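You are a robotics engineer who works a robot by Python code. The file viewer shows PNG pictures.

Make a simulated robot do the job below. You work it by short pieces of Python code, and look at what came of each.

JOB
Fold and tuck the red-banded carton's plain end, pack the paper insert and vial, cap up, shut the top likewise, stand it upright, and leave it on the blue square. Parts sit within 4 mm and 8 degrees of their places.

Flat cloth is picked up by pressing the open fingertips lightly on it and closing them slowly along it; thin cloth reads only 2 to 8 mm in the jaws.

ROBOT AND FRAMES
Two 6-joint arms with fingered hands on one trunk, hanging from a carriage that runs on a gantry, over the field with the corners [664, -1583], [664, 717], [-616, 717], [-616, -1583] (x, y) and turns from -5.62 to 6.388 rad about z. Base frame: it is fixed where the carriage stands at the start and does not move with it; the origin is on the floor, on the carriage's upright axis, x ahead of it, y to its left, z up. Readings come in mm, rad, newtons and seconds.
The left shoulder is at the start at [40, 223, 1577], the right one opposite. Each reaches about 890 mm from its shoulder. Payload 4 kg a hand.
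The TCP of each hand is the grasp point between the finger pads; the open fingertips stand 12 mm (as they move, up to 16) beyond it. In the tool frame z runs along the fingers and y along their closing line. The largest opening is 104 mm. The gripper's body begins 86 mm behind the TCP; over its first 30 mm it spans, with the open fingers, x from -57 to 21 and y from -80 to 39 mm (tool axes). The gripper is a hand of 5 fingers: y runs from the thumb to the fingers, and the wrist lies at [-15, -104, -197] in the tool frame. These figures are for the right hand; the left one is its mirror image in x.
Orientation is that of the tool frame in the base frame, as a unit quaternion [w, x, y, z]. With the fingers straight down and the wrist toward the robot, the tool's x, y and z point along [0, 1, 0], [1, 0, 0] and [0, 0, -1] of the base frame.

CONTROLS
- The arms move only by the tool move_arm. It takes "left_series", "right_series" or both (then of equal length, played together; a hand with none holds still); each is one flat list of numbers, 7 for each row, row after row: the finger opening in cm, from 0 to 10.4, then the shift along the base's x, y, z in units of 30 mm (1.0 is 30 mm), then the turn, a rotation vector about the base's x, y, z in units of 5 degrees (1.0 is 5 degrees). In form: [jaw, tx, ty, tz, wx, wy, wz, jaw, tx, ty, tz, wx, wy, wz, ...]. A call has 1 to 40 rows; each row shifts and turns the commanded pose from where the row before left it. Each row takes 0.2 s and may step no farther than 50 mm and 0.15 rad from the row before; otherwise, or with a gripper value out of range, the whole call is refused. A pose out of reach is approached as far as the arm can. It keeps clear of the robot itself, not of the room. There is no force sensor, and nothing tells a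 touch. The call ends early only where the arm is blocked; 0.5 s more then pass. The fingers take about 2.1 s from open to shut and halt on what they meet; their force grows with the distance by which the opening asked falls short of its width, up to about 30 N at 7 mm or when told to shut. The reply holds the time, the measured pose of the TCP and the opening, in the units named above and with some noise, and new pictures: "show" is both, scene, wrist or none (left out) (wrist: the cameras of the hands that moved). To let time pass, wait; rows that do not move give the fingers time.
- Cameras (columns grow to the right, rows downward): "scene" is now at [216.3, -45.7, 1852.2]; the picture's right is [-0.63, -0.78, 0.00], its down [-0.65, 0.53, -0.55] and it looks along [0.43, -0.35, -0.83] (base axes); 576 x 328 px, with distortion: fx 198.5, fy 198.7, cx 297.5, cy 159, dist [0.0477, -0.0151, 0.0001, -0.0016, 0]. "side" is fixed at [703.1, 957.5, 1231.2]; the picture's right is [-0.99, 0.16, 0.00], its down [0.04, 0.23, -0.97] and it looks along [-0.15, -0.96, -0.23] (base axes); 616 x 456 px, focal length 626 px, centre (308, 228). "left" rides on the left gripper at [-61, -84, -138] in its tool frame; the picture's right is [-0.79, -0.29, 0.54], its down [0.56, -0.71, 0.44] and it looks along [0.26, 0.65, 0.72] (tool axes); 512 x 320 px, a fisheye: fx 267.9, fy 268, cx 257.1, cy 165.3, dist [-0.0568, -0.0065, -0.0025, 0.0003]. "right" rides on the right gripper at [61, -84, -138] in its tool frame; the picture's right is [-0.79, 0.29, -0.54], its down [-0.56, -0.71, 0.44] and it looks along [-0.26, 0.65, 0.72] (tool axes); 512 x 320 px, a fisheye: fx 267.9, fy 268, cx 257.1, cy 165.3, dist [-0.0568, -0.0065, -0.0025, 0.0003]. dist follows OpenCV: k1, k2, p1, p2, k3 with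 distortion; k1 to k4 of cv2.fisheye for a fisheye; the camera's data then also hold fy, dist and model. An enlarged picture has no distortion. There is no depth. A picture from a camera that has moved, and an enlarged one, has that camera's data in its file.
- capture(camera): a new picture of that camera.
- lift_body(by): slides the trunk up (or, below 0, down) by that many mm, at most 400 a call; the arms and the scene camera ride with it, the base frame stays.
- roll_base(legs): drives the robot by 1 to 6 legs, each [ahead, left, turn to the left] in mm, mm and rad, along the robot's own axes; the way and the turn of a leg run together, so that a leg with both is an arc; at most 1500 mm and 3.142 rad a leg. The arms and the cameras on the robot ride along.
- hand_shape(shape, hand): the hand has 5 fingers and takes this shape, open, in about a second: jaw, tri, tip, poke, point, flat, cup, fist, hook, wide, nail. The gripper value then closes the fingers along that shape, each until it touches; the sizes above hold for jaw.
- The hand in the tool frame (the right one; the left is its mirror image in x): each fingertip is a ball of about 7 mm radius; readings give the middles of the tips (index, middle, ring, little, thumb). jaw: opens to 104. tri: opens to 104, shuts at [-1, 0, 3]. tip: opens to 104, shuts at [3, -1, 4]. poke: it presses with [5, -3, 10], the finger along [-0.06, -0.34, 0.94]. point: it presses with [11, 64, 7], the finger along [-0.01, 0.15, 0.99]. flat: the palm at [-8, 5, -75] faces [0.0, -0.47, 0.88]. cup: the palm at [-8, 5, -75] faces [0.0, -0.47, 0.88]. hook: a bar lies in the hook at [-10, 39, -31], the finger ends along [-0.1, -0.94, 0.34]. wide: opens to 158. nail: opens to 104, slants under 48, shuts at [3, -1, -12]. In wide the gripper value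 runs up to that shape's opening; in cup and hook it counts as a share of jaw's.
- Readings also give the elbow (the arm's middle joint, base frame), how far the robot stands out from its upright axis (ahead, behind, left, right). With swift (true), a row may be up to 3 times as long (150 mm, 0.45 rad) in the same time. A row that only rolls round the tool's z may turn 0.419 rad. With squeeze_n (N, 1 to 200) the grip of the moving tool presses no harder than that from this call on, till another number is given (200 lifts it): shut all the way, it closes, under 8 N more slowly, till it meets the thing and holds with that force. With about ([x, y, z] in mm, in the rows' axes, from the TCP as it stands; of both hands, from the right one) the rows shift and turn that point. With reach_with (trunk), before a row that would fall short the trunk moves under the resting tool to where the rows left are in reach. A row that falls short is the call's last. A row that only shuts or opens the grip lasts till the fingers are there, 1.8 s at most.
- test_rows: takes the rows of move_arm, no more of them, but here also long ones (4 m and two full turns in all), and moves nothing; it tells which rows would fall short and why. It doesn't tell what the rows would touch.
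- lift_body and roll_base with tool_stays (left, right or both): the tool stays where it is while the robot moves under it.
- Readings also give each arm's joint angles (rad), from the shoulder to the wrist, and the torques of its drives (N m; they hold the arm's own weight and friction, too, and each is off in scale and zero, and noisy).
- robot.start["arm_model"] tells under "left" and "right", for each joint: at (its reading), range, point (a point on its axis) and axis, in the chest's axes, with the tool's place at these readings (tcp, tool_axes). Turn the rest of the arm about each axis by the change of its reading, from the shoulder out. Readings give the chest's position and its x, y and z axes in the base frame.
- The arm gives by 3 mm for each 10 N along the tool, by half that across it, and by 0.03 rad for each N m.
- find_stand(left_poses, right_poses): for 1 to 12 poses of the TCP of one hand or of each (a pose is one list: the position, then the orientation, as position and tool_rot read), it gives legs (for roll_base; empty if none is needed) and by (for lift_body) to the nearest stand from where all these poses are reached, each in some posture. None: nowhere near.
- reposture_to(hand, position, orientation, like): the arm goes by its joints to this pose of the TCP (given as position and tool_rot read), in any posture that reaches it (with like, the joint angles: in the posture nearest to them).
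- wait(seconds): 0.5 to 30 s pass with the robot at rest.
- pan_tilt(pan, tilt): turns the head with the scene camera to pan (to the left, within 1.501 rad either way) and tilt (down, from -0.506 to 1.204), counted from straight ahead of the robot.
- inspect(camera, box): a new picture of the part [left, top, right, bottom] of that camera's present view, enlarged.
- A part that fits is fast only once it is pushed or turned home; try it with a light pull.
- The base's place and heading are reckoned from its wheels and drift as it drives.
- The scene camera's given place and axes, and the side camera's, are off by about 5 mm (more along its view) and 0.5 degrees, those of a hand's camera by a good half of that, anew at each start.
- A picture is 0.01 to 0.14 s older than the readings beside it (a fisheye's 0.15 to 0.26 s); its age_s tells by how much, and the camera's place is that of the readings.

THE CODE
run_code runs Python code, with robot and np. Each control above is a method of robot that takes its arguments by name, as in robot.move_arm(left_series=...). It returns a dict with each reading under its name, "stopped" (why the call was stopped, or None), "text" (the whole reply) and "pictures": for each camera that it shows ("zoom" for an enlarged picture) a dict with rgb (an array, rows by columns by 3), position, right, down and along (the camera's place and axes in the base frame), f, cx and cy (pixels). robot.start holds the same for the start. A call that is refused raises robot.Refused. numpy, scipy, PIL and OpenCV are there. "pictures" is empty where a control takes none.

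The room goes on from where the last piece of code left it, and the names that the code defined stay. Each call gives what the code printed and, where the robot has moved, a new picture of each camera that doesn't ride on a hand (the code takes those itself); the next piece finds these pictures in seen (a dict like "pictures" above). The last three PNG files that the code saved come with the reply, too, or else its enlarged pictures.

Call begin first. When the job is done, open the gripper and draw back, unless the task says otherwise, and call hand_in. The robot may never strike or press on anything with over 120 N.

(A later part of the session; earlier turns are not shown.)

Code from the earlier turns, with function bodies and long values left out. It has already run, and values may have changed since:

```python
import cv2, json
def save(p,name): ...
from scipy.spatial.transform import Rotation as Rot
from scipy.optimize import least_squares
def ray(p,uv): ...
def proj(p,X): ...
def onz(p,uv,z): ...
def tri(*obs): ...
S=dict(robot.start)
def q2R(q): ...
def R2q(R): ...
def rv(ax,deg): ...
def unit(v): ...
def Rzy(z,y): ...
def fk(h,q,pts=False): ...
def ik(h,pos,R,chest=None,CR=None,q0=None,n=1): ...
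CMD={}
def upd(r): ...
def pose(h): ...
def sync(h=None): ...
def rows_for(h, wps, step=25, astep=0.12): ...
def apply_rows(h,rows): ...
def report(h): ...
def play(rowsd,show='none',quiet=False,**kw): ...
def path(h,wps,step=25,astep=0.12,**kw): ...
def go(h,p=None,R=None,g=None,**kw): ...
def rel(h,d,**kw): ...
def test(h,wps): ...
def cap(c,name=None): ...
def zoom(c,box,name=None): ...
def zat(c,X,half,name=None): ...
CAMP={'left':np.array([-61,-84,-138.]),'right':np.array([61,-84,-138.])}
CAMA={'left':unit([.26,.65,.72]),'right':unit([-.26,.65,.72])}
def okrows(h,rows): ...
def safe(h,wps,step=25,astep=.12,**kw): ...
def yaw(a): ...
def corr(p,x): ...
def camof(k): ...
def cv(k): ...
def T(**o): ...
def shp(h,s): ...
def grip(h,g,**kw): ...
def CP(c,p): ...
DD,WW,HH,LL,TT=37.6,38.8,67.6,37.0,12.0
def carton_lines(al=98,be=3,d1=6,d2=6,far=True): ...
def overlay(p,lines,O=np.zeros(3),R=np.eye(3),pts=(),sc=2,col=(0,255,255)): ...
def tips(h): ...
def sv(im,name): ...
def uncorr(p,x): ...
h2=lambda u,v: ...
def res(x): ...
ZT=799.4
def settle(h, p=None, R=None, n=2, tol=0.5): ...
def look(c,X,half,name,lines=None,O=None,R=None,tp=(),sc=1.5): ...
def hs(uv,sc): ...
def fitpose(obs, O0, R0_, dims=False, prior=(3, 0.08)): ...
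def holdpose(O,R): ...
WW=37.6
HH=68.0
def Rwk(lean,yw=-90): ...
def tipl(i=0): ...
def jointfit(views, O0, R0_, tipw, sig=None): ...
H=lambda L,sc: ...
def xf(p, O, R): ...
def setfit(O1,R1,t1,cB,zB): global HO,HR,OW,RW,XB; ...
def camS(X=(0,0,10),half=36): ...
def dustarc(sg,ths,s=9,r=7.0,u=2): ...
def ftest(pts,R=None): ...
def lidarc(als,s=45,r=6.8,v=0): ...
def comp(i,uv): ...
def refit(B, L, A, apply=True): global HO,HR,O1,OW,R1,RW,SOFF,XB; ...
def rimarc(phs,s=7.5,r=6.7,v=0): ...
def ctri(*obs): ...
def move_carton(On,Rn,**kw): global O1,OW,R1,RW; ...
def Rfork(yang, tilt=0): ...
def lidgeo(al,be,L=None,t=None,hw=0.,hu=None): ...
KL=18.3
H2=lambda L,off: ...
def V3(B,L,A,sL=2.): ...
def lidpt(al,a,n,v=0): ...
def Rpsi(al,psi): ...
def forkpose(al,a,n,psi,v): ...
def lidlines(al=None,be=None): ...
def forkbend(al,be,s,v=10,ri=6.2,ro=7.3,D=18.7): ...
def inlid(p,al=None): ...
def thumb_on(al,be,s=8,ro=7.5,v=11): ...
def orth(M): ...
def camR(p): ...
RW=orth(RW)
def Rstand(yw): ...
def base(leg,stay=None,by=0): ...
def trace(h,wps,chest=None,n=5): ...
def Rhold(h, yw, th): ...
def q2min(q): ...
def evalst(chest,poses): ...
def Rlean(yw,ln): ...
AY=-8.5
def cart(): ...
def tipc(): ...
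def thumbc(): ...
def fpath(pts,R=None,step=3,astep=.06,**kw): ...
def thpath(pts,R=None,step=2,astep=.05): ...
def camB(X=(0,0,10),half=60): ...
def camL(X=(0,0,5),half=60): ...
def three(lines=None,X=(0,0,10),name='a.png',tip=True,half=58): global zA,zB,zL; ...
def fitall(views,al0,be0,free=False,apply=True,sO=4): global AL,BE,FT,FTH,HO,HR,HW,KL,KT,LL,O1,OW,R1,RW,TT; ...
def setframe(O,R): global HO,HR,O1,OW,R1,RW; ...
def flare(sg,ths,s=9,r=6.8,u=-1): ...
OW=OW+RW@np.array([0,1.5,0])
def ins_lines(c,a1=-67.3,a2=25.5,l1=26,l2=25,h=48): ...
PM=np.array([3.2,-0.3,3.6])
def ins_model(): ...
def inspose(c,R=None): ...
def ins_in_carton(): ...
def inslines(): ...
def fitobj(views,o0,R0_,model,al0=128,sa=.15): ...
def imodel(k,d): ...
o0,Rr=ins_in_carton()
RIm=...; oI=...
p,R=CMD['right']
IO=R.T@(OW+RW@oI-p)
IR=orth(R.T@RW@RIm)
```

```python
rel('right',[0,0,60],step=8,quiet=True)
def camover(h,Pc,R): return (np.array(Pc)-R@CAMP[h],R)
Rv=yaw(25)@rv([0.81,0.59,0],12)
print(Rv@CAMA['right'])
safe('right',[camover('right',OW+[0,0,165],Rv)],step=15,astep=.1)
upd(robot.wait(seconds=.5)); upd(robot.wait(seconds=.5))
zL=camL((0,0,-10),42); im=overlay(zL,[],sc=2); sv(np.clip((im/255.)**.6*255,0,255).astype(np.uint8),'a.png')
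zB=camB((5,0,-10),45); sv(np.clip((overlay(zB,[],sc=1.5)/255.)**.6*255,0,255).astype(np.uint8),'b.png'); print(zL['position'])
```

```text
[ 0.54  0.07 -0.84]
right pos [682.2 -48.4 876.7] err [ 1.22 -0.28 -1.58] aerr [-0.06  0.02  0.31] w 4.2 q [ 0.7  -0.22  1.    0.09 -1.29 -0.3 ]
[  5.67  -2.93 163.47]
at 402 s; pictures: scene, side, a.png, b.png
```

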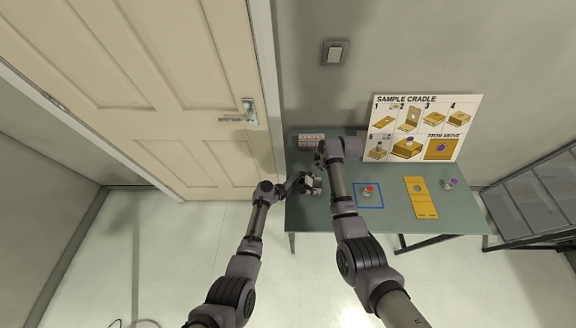

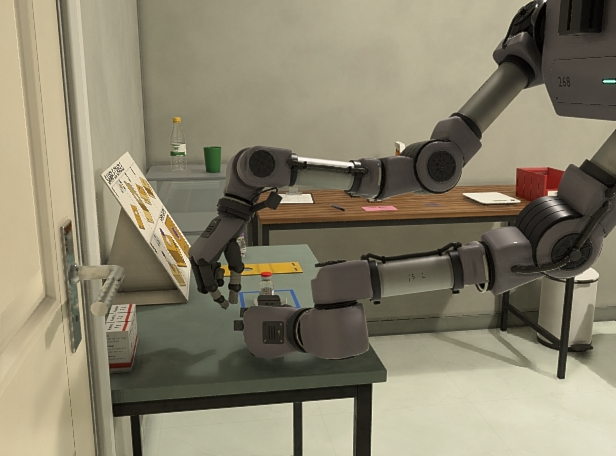

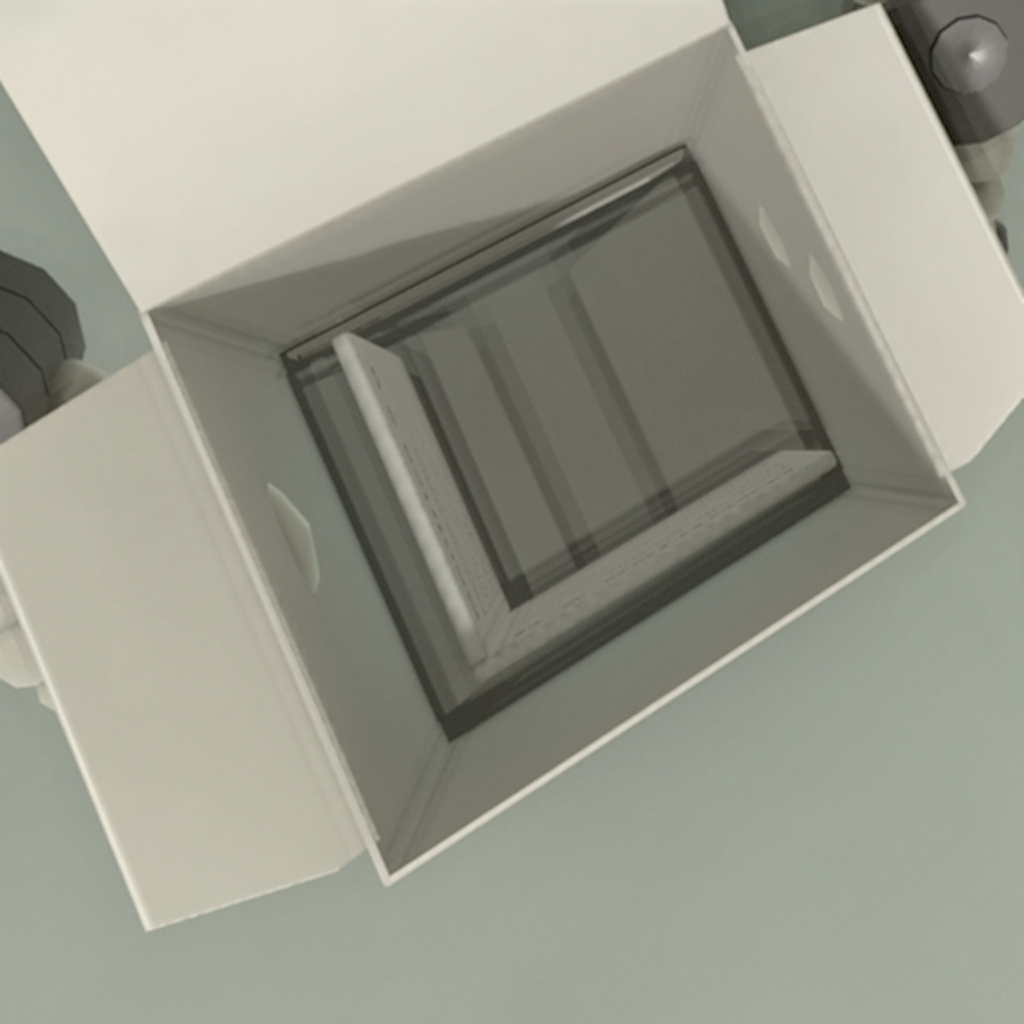

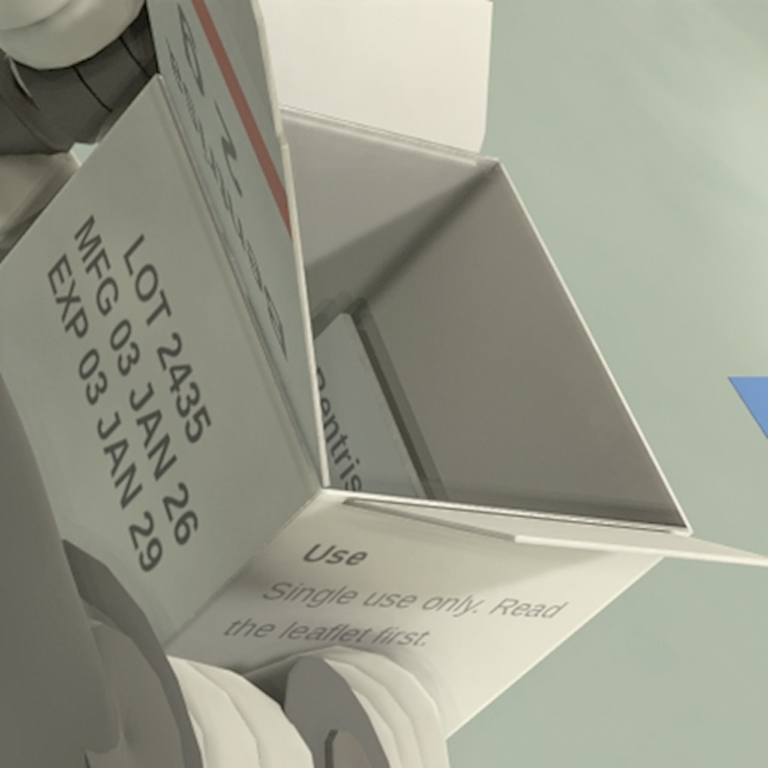

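```python
def pnp(z,pts,sc):
    def f(x):
        p=corr(z,x); return np.r_[np.concatenate([proj(p,[k[0]*DD/2,k[1]*WW/2,-k[2]*HH])[0]-hs(uv,sc) for k,uv in pts]),x[:3]/3,x[3:]/.004]
    s=least_squares(f,np.zeros(6)); print('pnp',s.x[:3],s.fun[:-6].round(1)); return corr(z,s.x)
zc_=pnp(zL,[((-1,-1,0),(143,313)),((1,-1,0),(387,884)),((1,1,0),(965,504)),((-1,1,0),(728,22))],2)
for n,uv in [('corner',(474,679)),('w2 tip',(340,337)),('w1 tip',(835,458))]: print(n,onz(zc_,hs(uv,2),-19))
for n,uv in [('corner bottom inner',(511,607)),('w2 bottom',(403,362)),('w1 bottom',(782,450))]: print(n,onz(zc_,hs(uv,2),-66.5))
```

```text
pnp [ 1.51 -0.16  2.92] [-0.5  0.4  0.3  0.1  0.2 -1.2  0.   0.6]
corner [ 11.9  -12.09 -19.  ]
w2 tip [-13.74 -11.1  -19.  ]
w1 tip [ 12.21  14.21 -19.  ]
corner bottom inner [  9.84 -10.59 -66.5 ]
w2 bottom [-14.15 -10.4  -66.5 ]
w1 bottom [ 10.59  14.21 -66.5 ]
at 402 s; pictures: none, as the robot has not moved
```

```python
safe('right',[(CMD['right'][0]+[0,-20,70],None),([640,-230,960],yaw(45))],step=20)
pl0,Rl0=CMD['left'][0].copy(),CMD['left'][1].copy()
ctr=OW-RW[:,2]*34; dl=unit(RW@np.array([1,-1,0.])); ax=np.cross([0,0,1.],dl)
def tilted(deg,up):
    D=rv(ax,deg); return (ctr+[0,0,up]+D@(pl0-ctr),D@Rl0)
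w=[tilted(0,35),tilted(40,40),tilted(78,40)]
trace('left',w)
safe('left',w,step=6,astep=.07); upd(robot.wait(seconds=1))
zz=look('scene',ctr+[0,0,40],22,'a.png',sc=1.5)
zz=look('left',ctr+[0,0,40]+dl*25,70,'b.png')
```

```text
right pos [ 639.2 -227.8  960.3] err [-0.8  2.2  0.3] aerr [-0.3  -0.12 -0.28] w 4.2 q [ 0.55  0.22  1.54  0.65 -1.6  -0.67]
1.0 [ 0.37 -0.24  1.19  1.01 -0.98 -0.03] err 0.000
1.0 [ 0.21 -0.4   1.45  0.7  -0.87 -0.55] err 0.000
0.2 [ 0.19 -0.4   1.46  0.73 -0.84 -0.7 ] err 0.029
0.4 [ 0.18 -0.4   1.47  0.78 -0.82 -0.86] err 0.057
0.6 [ 0.16 -0.4   1.48  0.83 -0.79 -1.03] err 0.082
0.8 [ 0.13 -0.4   1.49  0.89 -0.76 -1.22] err 0.101
1.0 [ 0.11 -0.4   1.49  0.97 -0.73 -1.41] err 0.116
left hand would fall short: row 7, 8, 9, 10, 11, 12, 13, 14, 15, 16, 17, 18, 19, 20, 21, 22, 23, 24, 25, 26 (row 7: the arm would meet the robot's body; short by 1.0 mm and 0.07 rad; no clear posture reaches the last pose from here; it does with the tool turned by [-0.279, 0.244, -0.367] rad about the base axes; with reach_with the robot looks for a place from which the rows are in reach)
Traceback (most recent call last):
  File "code83", line 9, in <module>
    safe('left',w,step=6,astep=.07); upd(robot.wait(seconds=1))
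    ~~~~^^^^^^^^^^^^^^^^^^^^^^^^^^^
  File "code10", line 5, in safe
    if not t.startswith('every'): print(t); raise RuntimeError('unreachable')
                                            ^^^^^^^^^^^^^^^^^^^^^^^^^^^^^^^^^
RuntimeError: unreachable
at 405 s; pictures: scene, side
```

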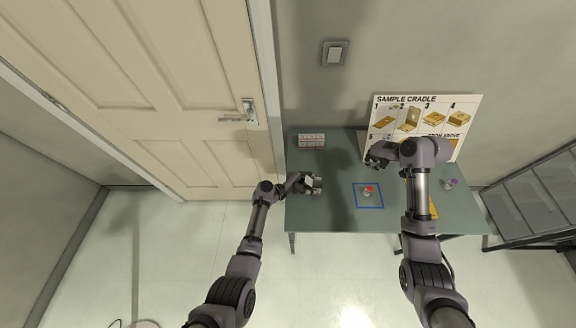

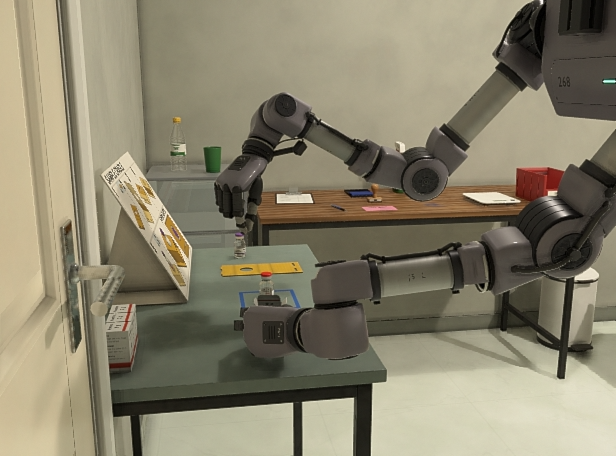

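```python
def tilted(deg,up,yw=0,dy=0):
    D=rv([0,0,1],yw)@rv(ax,deg); return (ctr+[0,dy,up]+D@(pl0-ctr),D@Rl0)
w=[tilted(0,10,0,4),tilted(0,35,-5,25),tilted(40,42,-22,50),tilted(78,45,-35,55)]
trace('left',w)
safe('left',w,step=6,astep=.07); upd(robot.wait(seconds=1))
zz=look('scene',ctr+[0,55,45],26,'a.png',sc=1.5)
zz=look('left',ctr+[0,55,45]+dl*25,70,'b.png')
```

```text
1.0 [ 0.4  -0.21  1.07  1.1  -0.94 -0.12] err 0.000
1.0 [ 0.43 -0.17  1.12  1.11 -1.08 -0.08] err 0.000
1.0 [ 0.44 -0.15  1.23  1.09 -1.22 -0.72] err 0.000
1.0 [ 0.4  -0.12  1.28  1.25 -1.28 -1.45] err 0.000
left pos [597.3  24.7 889.1] err [-2.53 -1.19 -0.38] aerr [-0.43  0.06 -0.  ] w 36.4 q [ 0.39 -0.12  1.28  1.25 -1.28 -1.45]
at 412 s; pictures: scene, side, a.png, b.png
```

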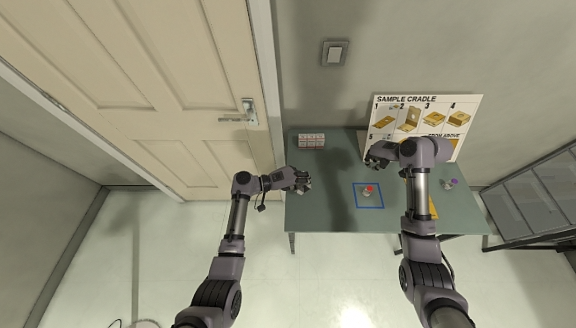

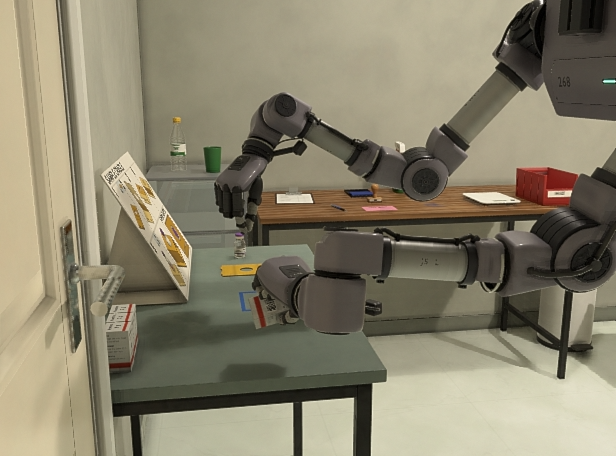

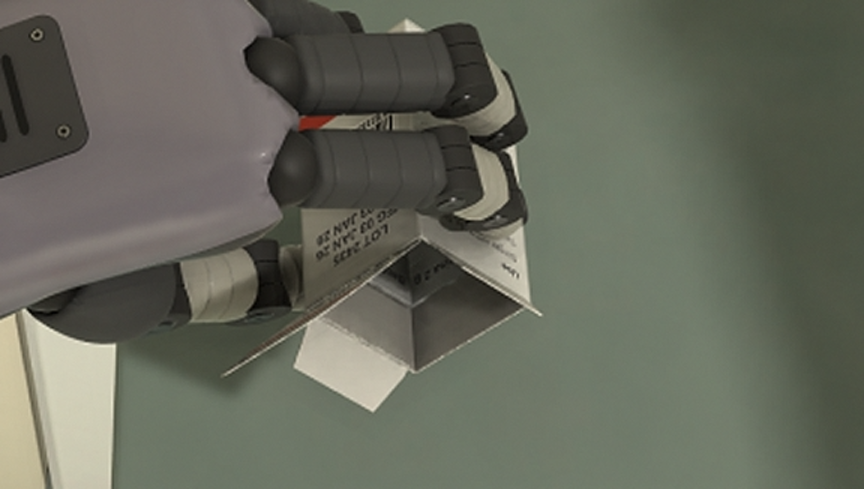

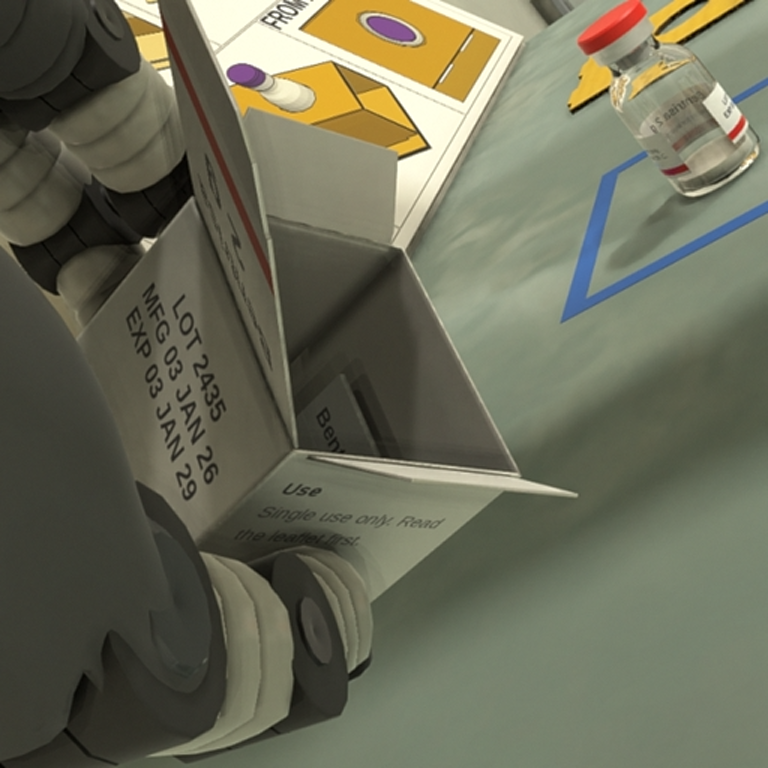

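```python
safe('left',[tilted(40,42,-22,50),tilted(0,35,-5,25),tilted(0,10,0,4)],step=6,astep=.07,quiet=True); safe('left',[tilted(0,0)],step=2)
safe('right',[([680,-120,950],yaw(30)),camover('right',OW+[0,0,175],Rv)],step=15,astep=.1)
upd(robot.wait(seconds=.5)); upd(robot.wait(seconds=.5))
zL=camL((0,0,-10),42); im=overlay(zL,[],sc=2); sv(np.clip((im/255.)**.6*255,0,255).astype(np.uint8),'a.png')
zB=camB((0,0,0),60); sv(overlay(zB,carton_lines(128,3,-45,-43),sc=1.5),'b.png')
```

```text
left pos [611.4 -29.2 847.8] err [ 0.81 -3.16  1.4 ] aerr [-0.    0.19  0.15] w 36.4 q [ 0.41 -0.22  1.02  1.11 -0.92 -0.15]
right pos [680.7 -47.5 888.3] err [-0.28  0.62  0.02] aerr [ 0.    0.21 -0.2 ] w 4.2 q [ 0.71 -0.23  1.03  0.08 -1.33 -0.28]
at 424 s; pictures: scene, side, a.png, b.png
```

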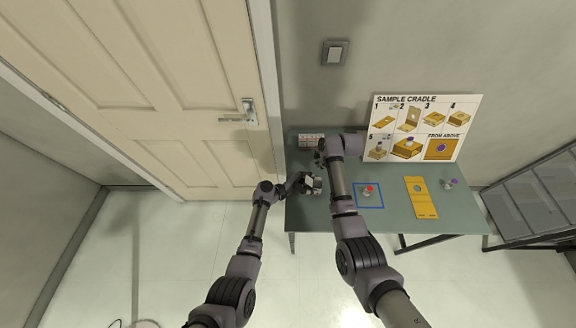

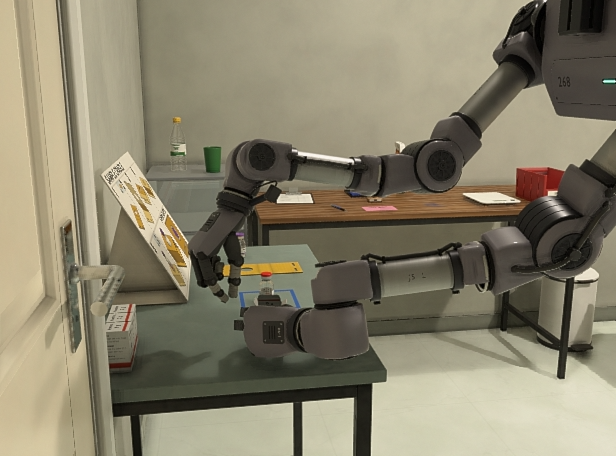

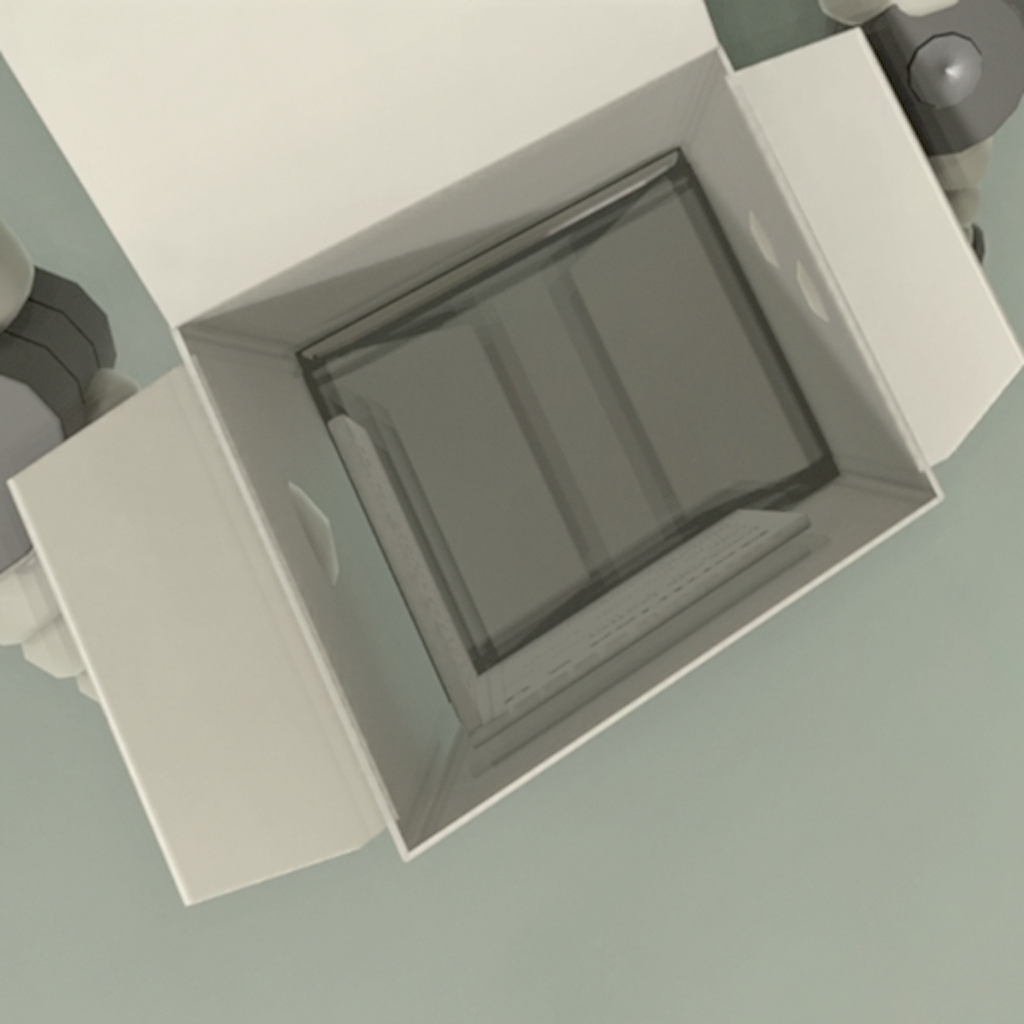

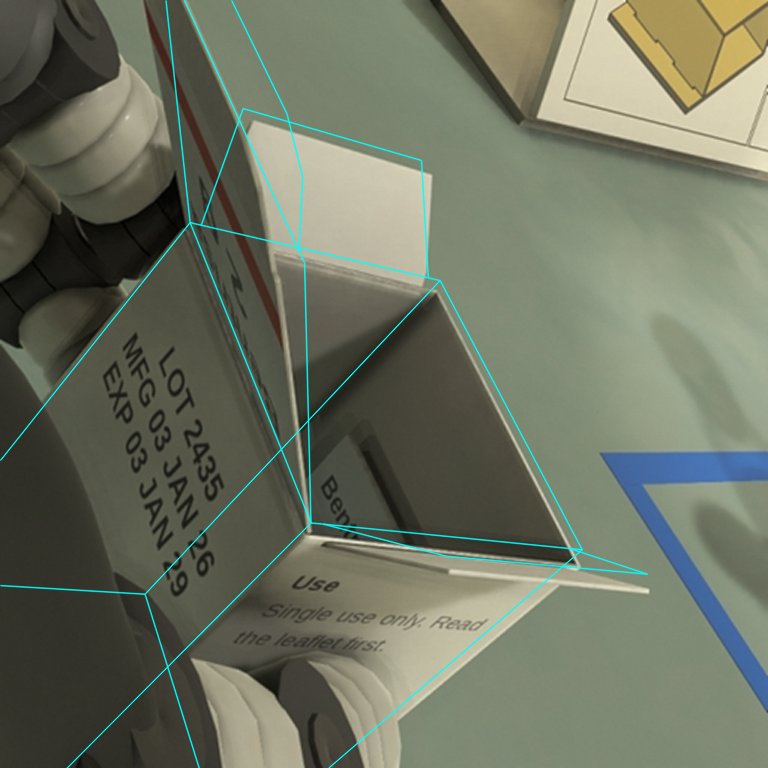

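```python
zc_=pnp(zL,[((-1,-1,0),(171,327)),((1,-1,0),(405,861)),((1,1,0),(944,496)),((-1,1,0),(719,43))],2)
for n,uv in [('corner outer',(469,737)),('w2 tip outer',(329,424)),('w2 tip inner',(346,415)),('w1 tip inner',(803,512)),('w1 tip outer',(809,524))]: print(n,onz(zc_,hs(uv,2),-19))
for n,uv in [('corner bottom inner',(480,673)),('w1 bottom',(738,509)),('floor corner',(838,475))]: print(n,onz(zc_,hs(uv,2),-66.5))
c=zL['rgb'][180:400,140:430].astype(float); c=(c-c.min())/(np.percentile(c,80)-c.min()); sv(cv2.resize(np.clip(c*220,0,255).astype(np.uint8),None,fx=4,fy=4,interpolation=cv2.INTER_CUBIC),'a.png')
```

```text
pnp [ 0.35 -0.58  2.74] [-0.1  0.   0.2 -0.1  0.3 -0.2 -0.4  0.3]
corner outer [ 15.76 -14.56 -19.  ]
w2 tip outer [ -9.17 -14.52 -19.  ]
w2 tip inner [ -9.14 -13.34 -19.  ]
w1 tip inner [ 15.4   11.17 -19.  ]
w1 tip outer [ 16.44  11.18 -19.  ]
corner bottom inner [ 14.61 -15.41 -66.5 ]
w1 bottom [ 14.77   9.02 -66.5 ]
floor corner [ 17.3   18.23 -66.5 ]
at 424 s; pictures: a.png
```

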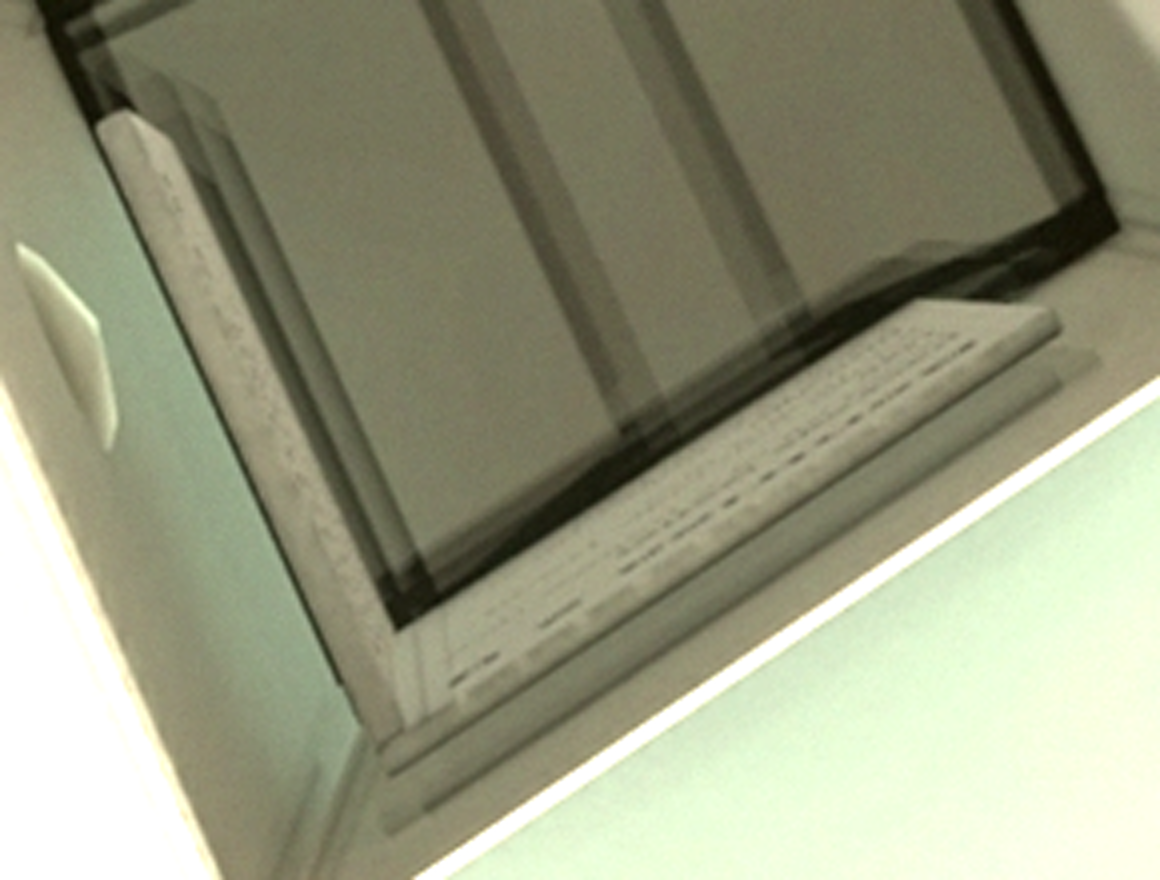

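```python
safe('right',[(CMD['right'][0]+[0,-20,60],None)],step=20,quiet=True)
grip('right',44,squeeze_n=5)
pa=unit([np.cos(np.radians(45+AY)),np.sin(np.radians(45+AY)),0])
Rvl=rv(pa,20)@yaw(45+AY-11); print(Rvl@[-15,-104,-197])
PV=np.array([3.8,-0.2,3.5])
VC=np.array([595.3,-247.5,ZT])
def vial_lines(c,R=np.eye(3)):
    t=np.linspace(0,2*np.pi,33); ring=lambda r,z:np.c_[r*np.cos(t),r*np.sin(t),z+0*t]@R.T+c
    return [ring(14.75,1),ring(14.75,36),ring(11.5,58.3),ring(11.5,53)]
safe('right',[(VC+[0,0,115]-Rvl@PV,Rvl),(VC+[0,0,76]-Rvl@PV,Rvl)],step=15); upd(robot.wait(seconds=.5)); upd(robot.wait(seconds=.5))
tp=[(tips('right')[0],6.6),(tips('right')[4],8)]; print(S['right_fingertips'])
zL=look('right',VC+[0,0,50],62,'a.png',vial_lines(VC),tp=tp); zA=look('side',VC+[0,0,55],36,'b.png',vial_lines(VC),tp=tp); zB=look('left',VC+[0,0,50],40,'c.png',vial_lines(VC),tp=tp)
```

```text
[ -47.15 -112.72  186.87]
right pos [ 598.2 -250.6  878.7] err [0.51 1.02 1.3 ] aerr [-0.04 -0.09  0.05] w 39.6 q [ 0.43  0.33  1.41  0.84 -1.45 -0.34]
[[8.3, 27.9, 4.5], [-9.7, -3.7, -48.6], [-26.1, -7.3, -55.1], [-42.0, -9.4, -61.9], [-0.3, -28.4, 2.9]]
at 435 s; pictures: scene, side, a.png, b.png, c.png
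```

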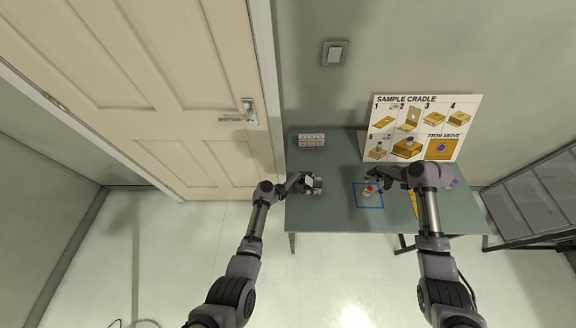

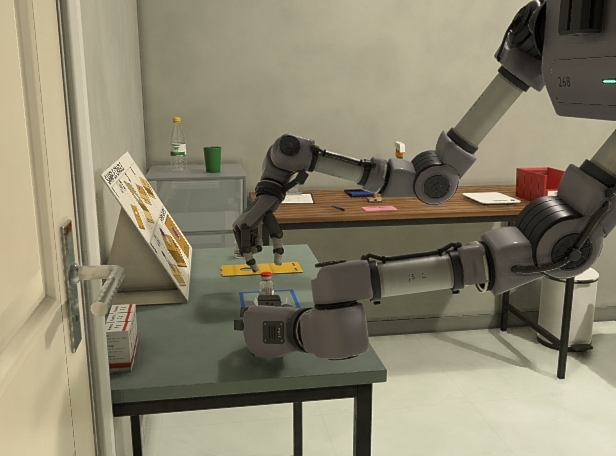

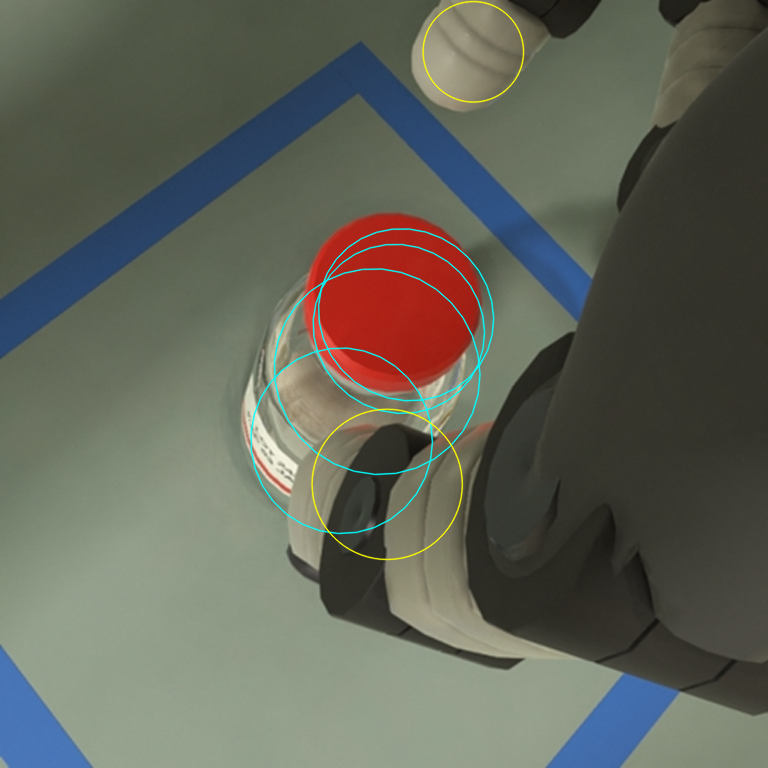

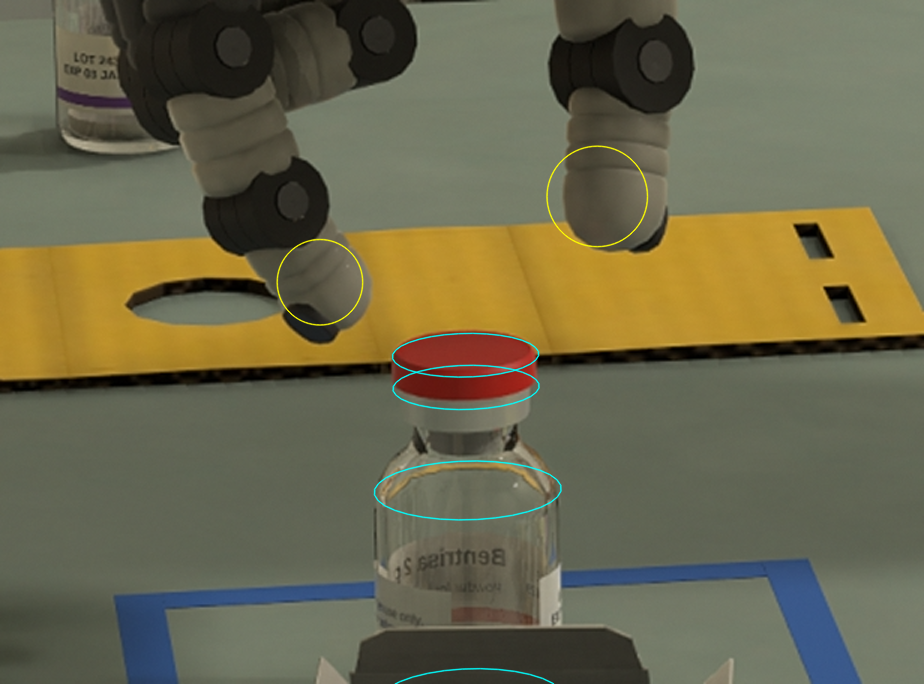

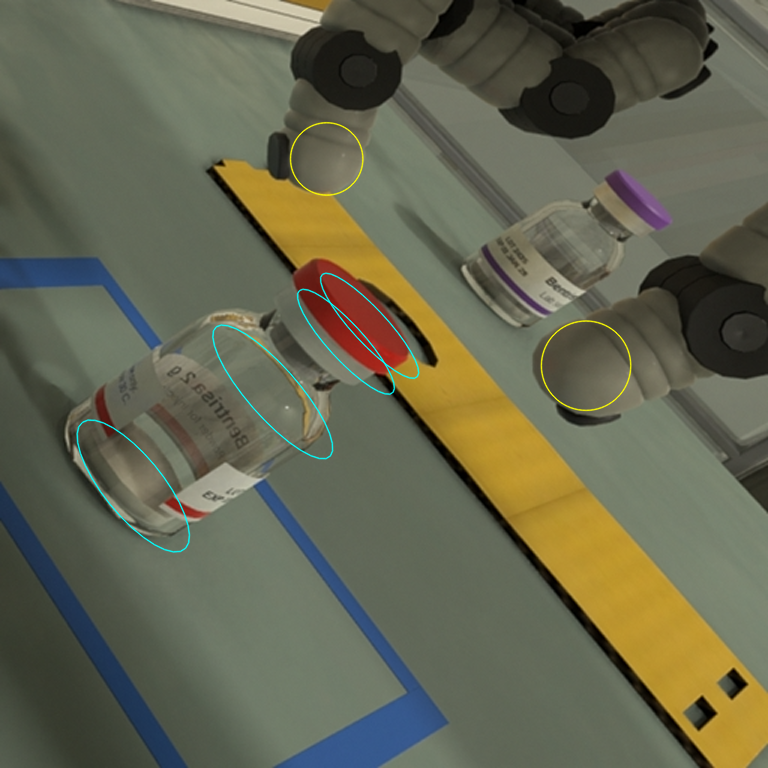

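```python
import inspect as _i
print(report() if 'report' in globals() else None)
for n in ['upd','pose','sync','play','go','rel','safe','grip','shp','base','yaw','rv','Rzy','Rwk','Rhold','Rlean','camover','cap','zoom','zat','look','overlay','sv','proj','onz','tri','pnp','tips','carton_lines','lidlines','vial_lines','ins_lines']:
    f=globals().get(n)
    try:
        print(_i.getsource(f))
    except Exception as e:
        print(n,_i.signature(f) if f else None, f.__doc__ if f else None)
```

```text
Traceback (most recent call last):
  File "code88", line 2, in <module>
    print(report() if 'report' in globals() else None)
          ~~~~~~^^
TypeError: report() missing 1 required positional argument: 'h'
at 435 s; pictures: none, as the robot has not moved
```

```python
import inspect as _i, types
report('right'); report('left')
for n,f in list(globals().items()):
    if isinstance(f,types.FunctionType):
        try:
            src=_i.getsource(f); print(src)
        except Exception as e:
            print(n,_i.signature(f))
```

```text
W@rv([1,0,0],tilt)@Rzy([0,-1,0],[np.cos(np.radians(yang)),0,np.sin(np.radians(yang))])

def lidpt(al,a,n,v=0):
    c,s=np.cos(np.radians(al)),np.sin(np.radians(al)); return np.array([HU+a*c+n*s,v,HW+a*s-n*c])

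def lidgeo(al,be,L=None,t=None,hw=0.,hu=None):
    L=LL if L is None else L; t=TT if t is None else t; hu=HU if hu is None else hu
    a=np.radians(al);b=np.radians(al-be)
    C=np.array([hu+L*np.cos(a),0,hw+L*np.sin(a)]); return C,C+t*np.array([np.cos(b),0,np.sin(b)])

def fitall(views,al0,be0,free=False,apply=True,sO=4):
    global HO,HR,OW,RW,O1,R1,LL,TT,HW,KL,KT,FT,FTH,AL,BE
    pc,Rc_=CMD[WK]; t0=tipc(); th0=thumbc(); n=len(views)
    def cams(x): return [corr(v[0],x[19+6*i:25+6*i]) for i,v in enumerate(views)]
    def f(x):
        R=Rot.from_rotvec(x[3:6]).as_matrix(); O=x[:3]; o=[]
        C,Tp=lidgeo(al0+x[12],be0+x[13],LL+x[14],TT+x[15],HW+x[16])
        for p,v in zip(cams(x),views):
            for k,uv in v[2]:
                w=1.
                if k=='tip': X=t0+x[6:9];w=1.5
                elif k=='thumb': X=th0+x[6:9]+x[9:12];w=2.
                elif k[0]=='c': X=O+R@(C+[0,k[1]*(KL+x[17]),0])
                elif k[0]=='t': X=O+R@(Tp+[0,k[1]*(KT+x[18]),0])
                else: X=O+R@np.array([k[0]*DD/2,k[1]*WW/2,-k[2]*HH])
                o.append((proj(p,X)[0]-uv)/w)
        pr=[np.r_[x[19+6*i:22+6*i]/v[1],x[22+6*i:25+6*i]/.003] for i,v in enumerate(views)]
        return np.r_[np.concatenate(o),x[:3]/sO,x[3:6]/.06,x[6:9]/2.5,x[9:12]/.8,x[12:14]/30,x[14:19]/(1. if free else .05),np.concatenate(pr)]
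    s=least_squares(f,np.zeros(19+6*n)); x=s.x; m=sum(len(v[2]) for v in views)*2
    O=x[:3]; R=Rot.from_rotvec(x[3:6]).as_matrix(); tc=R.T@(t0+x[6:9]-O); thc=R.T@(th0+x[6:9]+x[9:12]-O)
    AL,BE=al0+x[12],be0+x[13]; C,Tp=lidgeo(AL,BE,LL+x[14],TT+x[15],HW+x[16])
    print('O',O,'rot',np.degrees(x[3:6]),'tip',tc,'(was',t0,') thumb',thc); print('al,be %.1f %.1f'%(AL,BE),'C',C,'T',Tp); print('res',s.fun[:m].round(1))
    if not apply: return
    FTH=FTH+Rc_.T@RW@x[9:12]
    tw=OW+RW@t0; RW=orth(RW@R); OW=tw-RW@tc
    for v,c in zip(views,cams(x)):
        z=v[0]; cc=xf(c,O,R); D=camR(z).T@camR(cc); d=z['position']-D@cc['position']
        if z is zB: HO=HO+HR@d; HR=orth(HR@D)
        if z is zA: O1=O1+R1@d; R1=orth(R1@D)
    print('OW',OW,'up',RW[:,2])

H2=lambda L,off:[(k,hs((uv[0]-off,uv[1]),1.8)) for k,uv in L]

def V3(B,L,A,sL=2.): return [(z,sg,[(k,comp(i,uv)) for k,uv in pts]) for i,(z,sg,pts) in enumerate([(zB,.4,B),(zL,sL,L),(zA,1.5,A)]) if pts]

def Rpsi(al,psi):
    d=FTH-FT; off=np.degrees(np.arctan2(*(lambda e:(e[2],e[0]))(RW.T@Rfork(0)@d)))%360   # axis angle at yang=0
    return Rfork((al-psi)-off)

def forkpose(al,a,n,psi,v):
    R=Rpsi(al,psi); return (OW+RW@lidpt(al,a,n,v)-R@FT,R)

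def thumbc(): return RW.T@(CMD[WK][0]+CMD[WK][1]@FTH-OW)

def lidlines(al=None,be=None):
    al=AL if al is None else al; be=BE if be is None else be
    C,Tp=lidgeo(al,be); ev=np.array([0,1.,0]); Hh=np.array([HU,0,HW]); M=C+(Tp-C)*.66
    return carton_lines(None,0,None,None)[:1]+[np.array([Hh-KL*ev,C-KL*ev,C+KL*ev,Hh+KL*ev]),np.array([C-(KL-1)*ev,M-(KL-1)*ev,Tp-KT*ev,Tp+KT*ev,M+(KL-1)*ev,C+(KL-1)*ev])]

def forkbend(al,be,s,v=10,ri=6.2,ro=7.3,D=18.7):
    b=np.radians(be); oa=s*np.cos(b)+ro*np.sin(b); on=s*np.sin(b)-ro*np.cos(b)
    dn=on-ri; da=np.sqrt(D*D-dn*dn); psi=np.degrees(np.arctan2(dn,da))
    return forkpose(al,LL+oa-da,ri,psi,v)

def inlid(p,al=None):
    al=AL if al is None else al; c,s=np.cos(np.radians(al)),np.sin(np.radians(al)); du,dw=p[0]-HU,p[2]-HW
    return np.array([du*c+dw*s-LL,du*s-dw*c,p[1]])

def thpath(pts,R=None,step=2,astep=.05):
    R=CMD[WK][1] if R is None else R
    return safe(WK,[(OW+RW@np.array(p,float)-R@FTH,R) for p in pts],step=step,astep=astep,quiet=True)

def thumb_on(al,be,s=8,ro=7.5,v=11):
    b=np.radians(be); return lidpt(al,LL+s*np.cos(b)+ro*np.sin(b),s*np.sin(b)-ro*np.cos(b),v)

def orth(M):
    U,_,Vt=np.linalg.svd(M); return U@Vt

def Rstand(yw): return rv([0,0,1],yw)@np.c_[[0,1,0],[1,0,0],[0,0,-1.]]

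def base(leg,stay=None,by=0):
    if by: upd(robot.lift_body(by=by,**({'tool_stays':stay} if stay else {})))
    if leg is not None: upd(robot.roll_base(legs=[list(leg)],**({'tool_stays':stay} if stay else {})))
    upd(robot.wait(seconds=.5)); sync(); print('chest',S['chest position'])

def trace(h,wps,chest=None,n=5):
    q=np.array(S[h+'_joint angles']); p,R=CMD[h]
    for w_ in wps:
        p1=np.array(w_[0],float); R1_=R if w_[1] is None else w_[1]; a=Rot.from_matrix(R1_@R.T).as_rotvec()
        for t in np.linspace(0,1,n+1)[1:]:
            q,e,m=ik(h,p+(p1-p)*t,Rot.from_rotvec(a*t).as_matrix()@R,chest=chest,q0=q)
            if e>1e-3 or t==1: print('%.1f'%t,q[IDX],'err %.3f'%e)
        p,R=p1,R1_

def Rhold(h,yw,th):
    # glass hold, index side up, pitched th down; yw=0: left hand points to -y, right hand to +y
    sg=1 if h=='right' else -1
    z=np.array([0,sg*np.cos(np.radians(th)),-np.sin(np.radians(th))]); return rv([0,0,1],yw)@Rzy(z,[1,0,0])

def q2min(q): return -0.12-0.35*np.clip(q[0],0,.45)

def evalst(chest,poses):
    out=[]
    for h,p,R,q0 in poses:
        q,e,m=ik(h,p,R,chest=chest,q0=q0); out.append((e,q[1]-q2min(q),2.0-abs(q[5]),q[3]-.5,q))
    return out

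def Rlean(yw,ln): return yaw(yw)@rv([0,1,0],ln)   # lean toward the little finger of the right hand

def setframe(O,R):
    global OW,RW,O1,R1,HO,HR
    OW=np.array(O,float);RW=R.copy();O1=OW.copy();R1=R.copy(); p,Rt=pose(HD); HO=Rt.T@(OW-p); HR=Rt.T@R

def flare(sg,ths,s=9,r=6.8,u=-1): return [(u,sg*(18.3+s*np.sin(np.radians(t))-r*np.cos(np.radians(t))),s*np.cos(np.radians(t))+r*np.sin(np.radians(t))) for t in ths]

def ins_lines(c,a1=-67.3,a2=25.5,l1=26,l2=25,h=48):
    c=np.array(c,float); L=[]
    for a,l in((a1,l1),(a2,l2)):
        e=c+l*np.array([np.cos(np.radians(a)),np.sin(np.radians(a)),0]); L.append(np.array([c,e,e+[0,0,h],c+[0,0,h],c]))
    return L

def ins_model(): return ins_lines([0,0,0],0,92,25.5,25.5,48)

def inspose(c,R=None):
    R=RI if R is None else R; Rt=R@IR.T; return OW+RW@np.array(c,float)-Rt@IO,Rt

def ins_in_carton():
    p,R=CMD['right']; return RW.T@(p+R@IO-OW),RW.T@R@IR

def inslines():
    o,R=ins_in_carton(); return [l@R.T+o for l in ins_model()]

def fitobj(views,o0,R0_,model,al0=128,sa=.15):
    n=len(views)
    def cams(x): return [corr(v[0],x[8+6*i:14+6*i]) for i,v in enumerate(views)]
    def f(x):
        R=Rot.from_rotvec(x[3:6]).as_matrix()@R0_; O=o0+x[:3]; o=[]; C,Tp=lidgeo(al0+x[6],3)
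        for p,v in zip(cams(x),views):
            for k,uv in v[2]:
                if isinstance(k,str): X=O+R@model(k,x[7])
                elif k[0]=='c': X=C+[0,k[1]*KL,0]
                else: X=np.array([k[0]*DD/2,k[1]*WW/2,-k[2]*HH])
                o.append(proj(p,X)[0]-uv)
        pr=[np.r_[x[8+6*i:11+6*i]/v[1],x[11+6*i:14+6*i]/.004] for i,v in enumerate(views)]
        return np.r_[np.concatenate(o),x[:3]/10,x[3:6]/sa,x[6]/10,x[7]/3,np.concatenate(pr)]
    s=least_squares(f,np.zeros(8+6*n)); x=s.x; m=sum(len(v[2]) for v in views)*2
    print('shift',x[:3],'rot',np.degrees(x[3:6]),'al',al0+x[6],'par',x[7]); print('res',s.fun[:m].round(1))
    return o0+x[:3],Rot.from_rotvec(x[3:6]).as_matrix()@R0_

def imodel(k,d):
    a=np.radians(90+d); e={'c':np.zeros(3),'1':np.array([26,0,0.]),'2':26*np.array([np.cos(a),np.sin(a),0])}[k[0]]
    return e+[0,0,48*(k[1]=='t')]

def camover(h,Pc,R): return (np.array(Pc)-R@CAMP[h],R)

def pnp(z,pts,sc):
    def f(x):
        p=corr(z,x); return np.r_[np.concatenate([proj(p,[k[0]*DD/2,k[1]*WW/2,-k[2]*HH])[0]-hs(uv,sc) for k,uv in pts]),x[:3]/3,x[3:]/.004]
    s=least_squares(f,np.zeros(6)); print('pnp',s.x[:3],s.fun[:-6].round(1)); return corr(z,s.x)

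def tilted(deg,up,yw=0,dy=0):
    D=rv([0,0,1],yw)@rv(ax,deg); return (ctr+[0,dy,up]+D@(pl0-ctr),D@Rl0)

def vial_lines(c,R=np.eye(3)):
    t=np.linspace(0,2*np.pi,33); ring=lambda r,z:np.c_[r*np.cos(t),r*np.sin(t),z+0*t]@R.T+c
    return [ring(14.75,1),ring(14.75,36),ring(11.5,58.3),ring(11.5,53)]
at 435 s; pictures: none, as the robot has not moved
```

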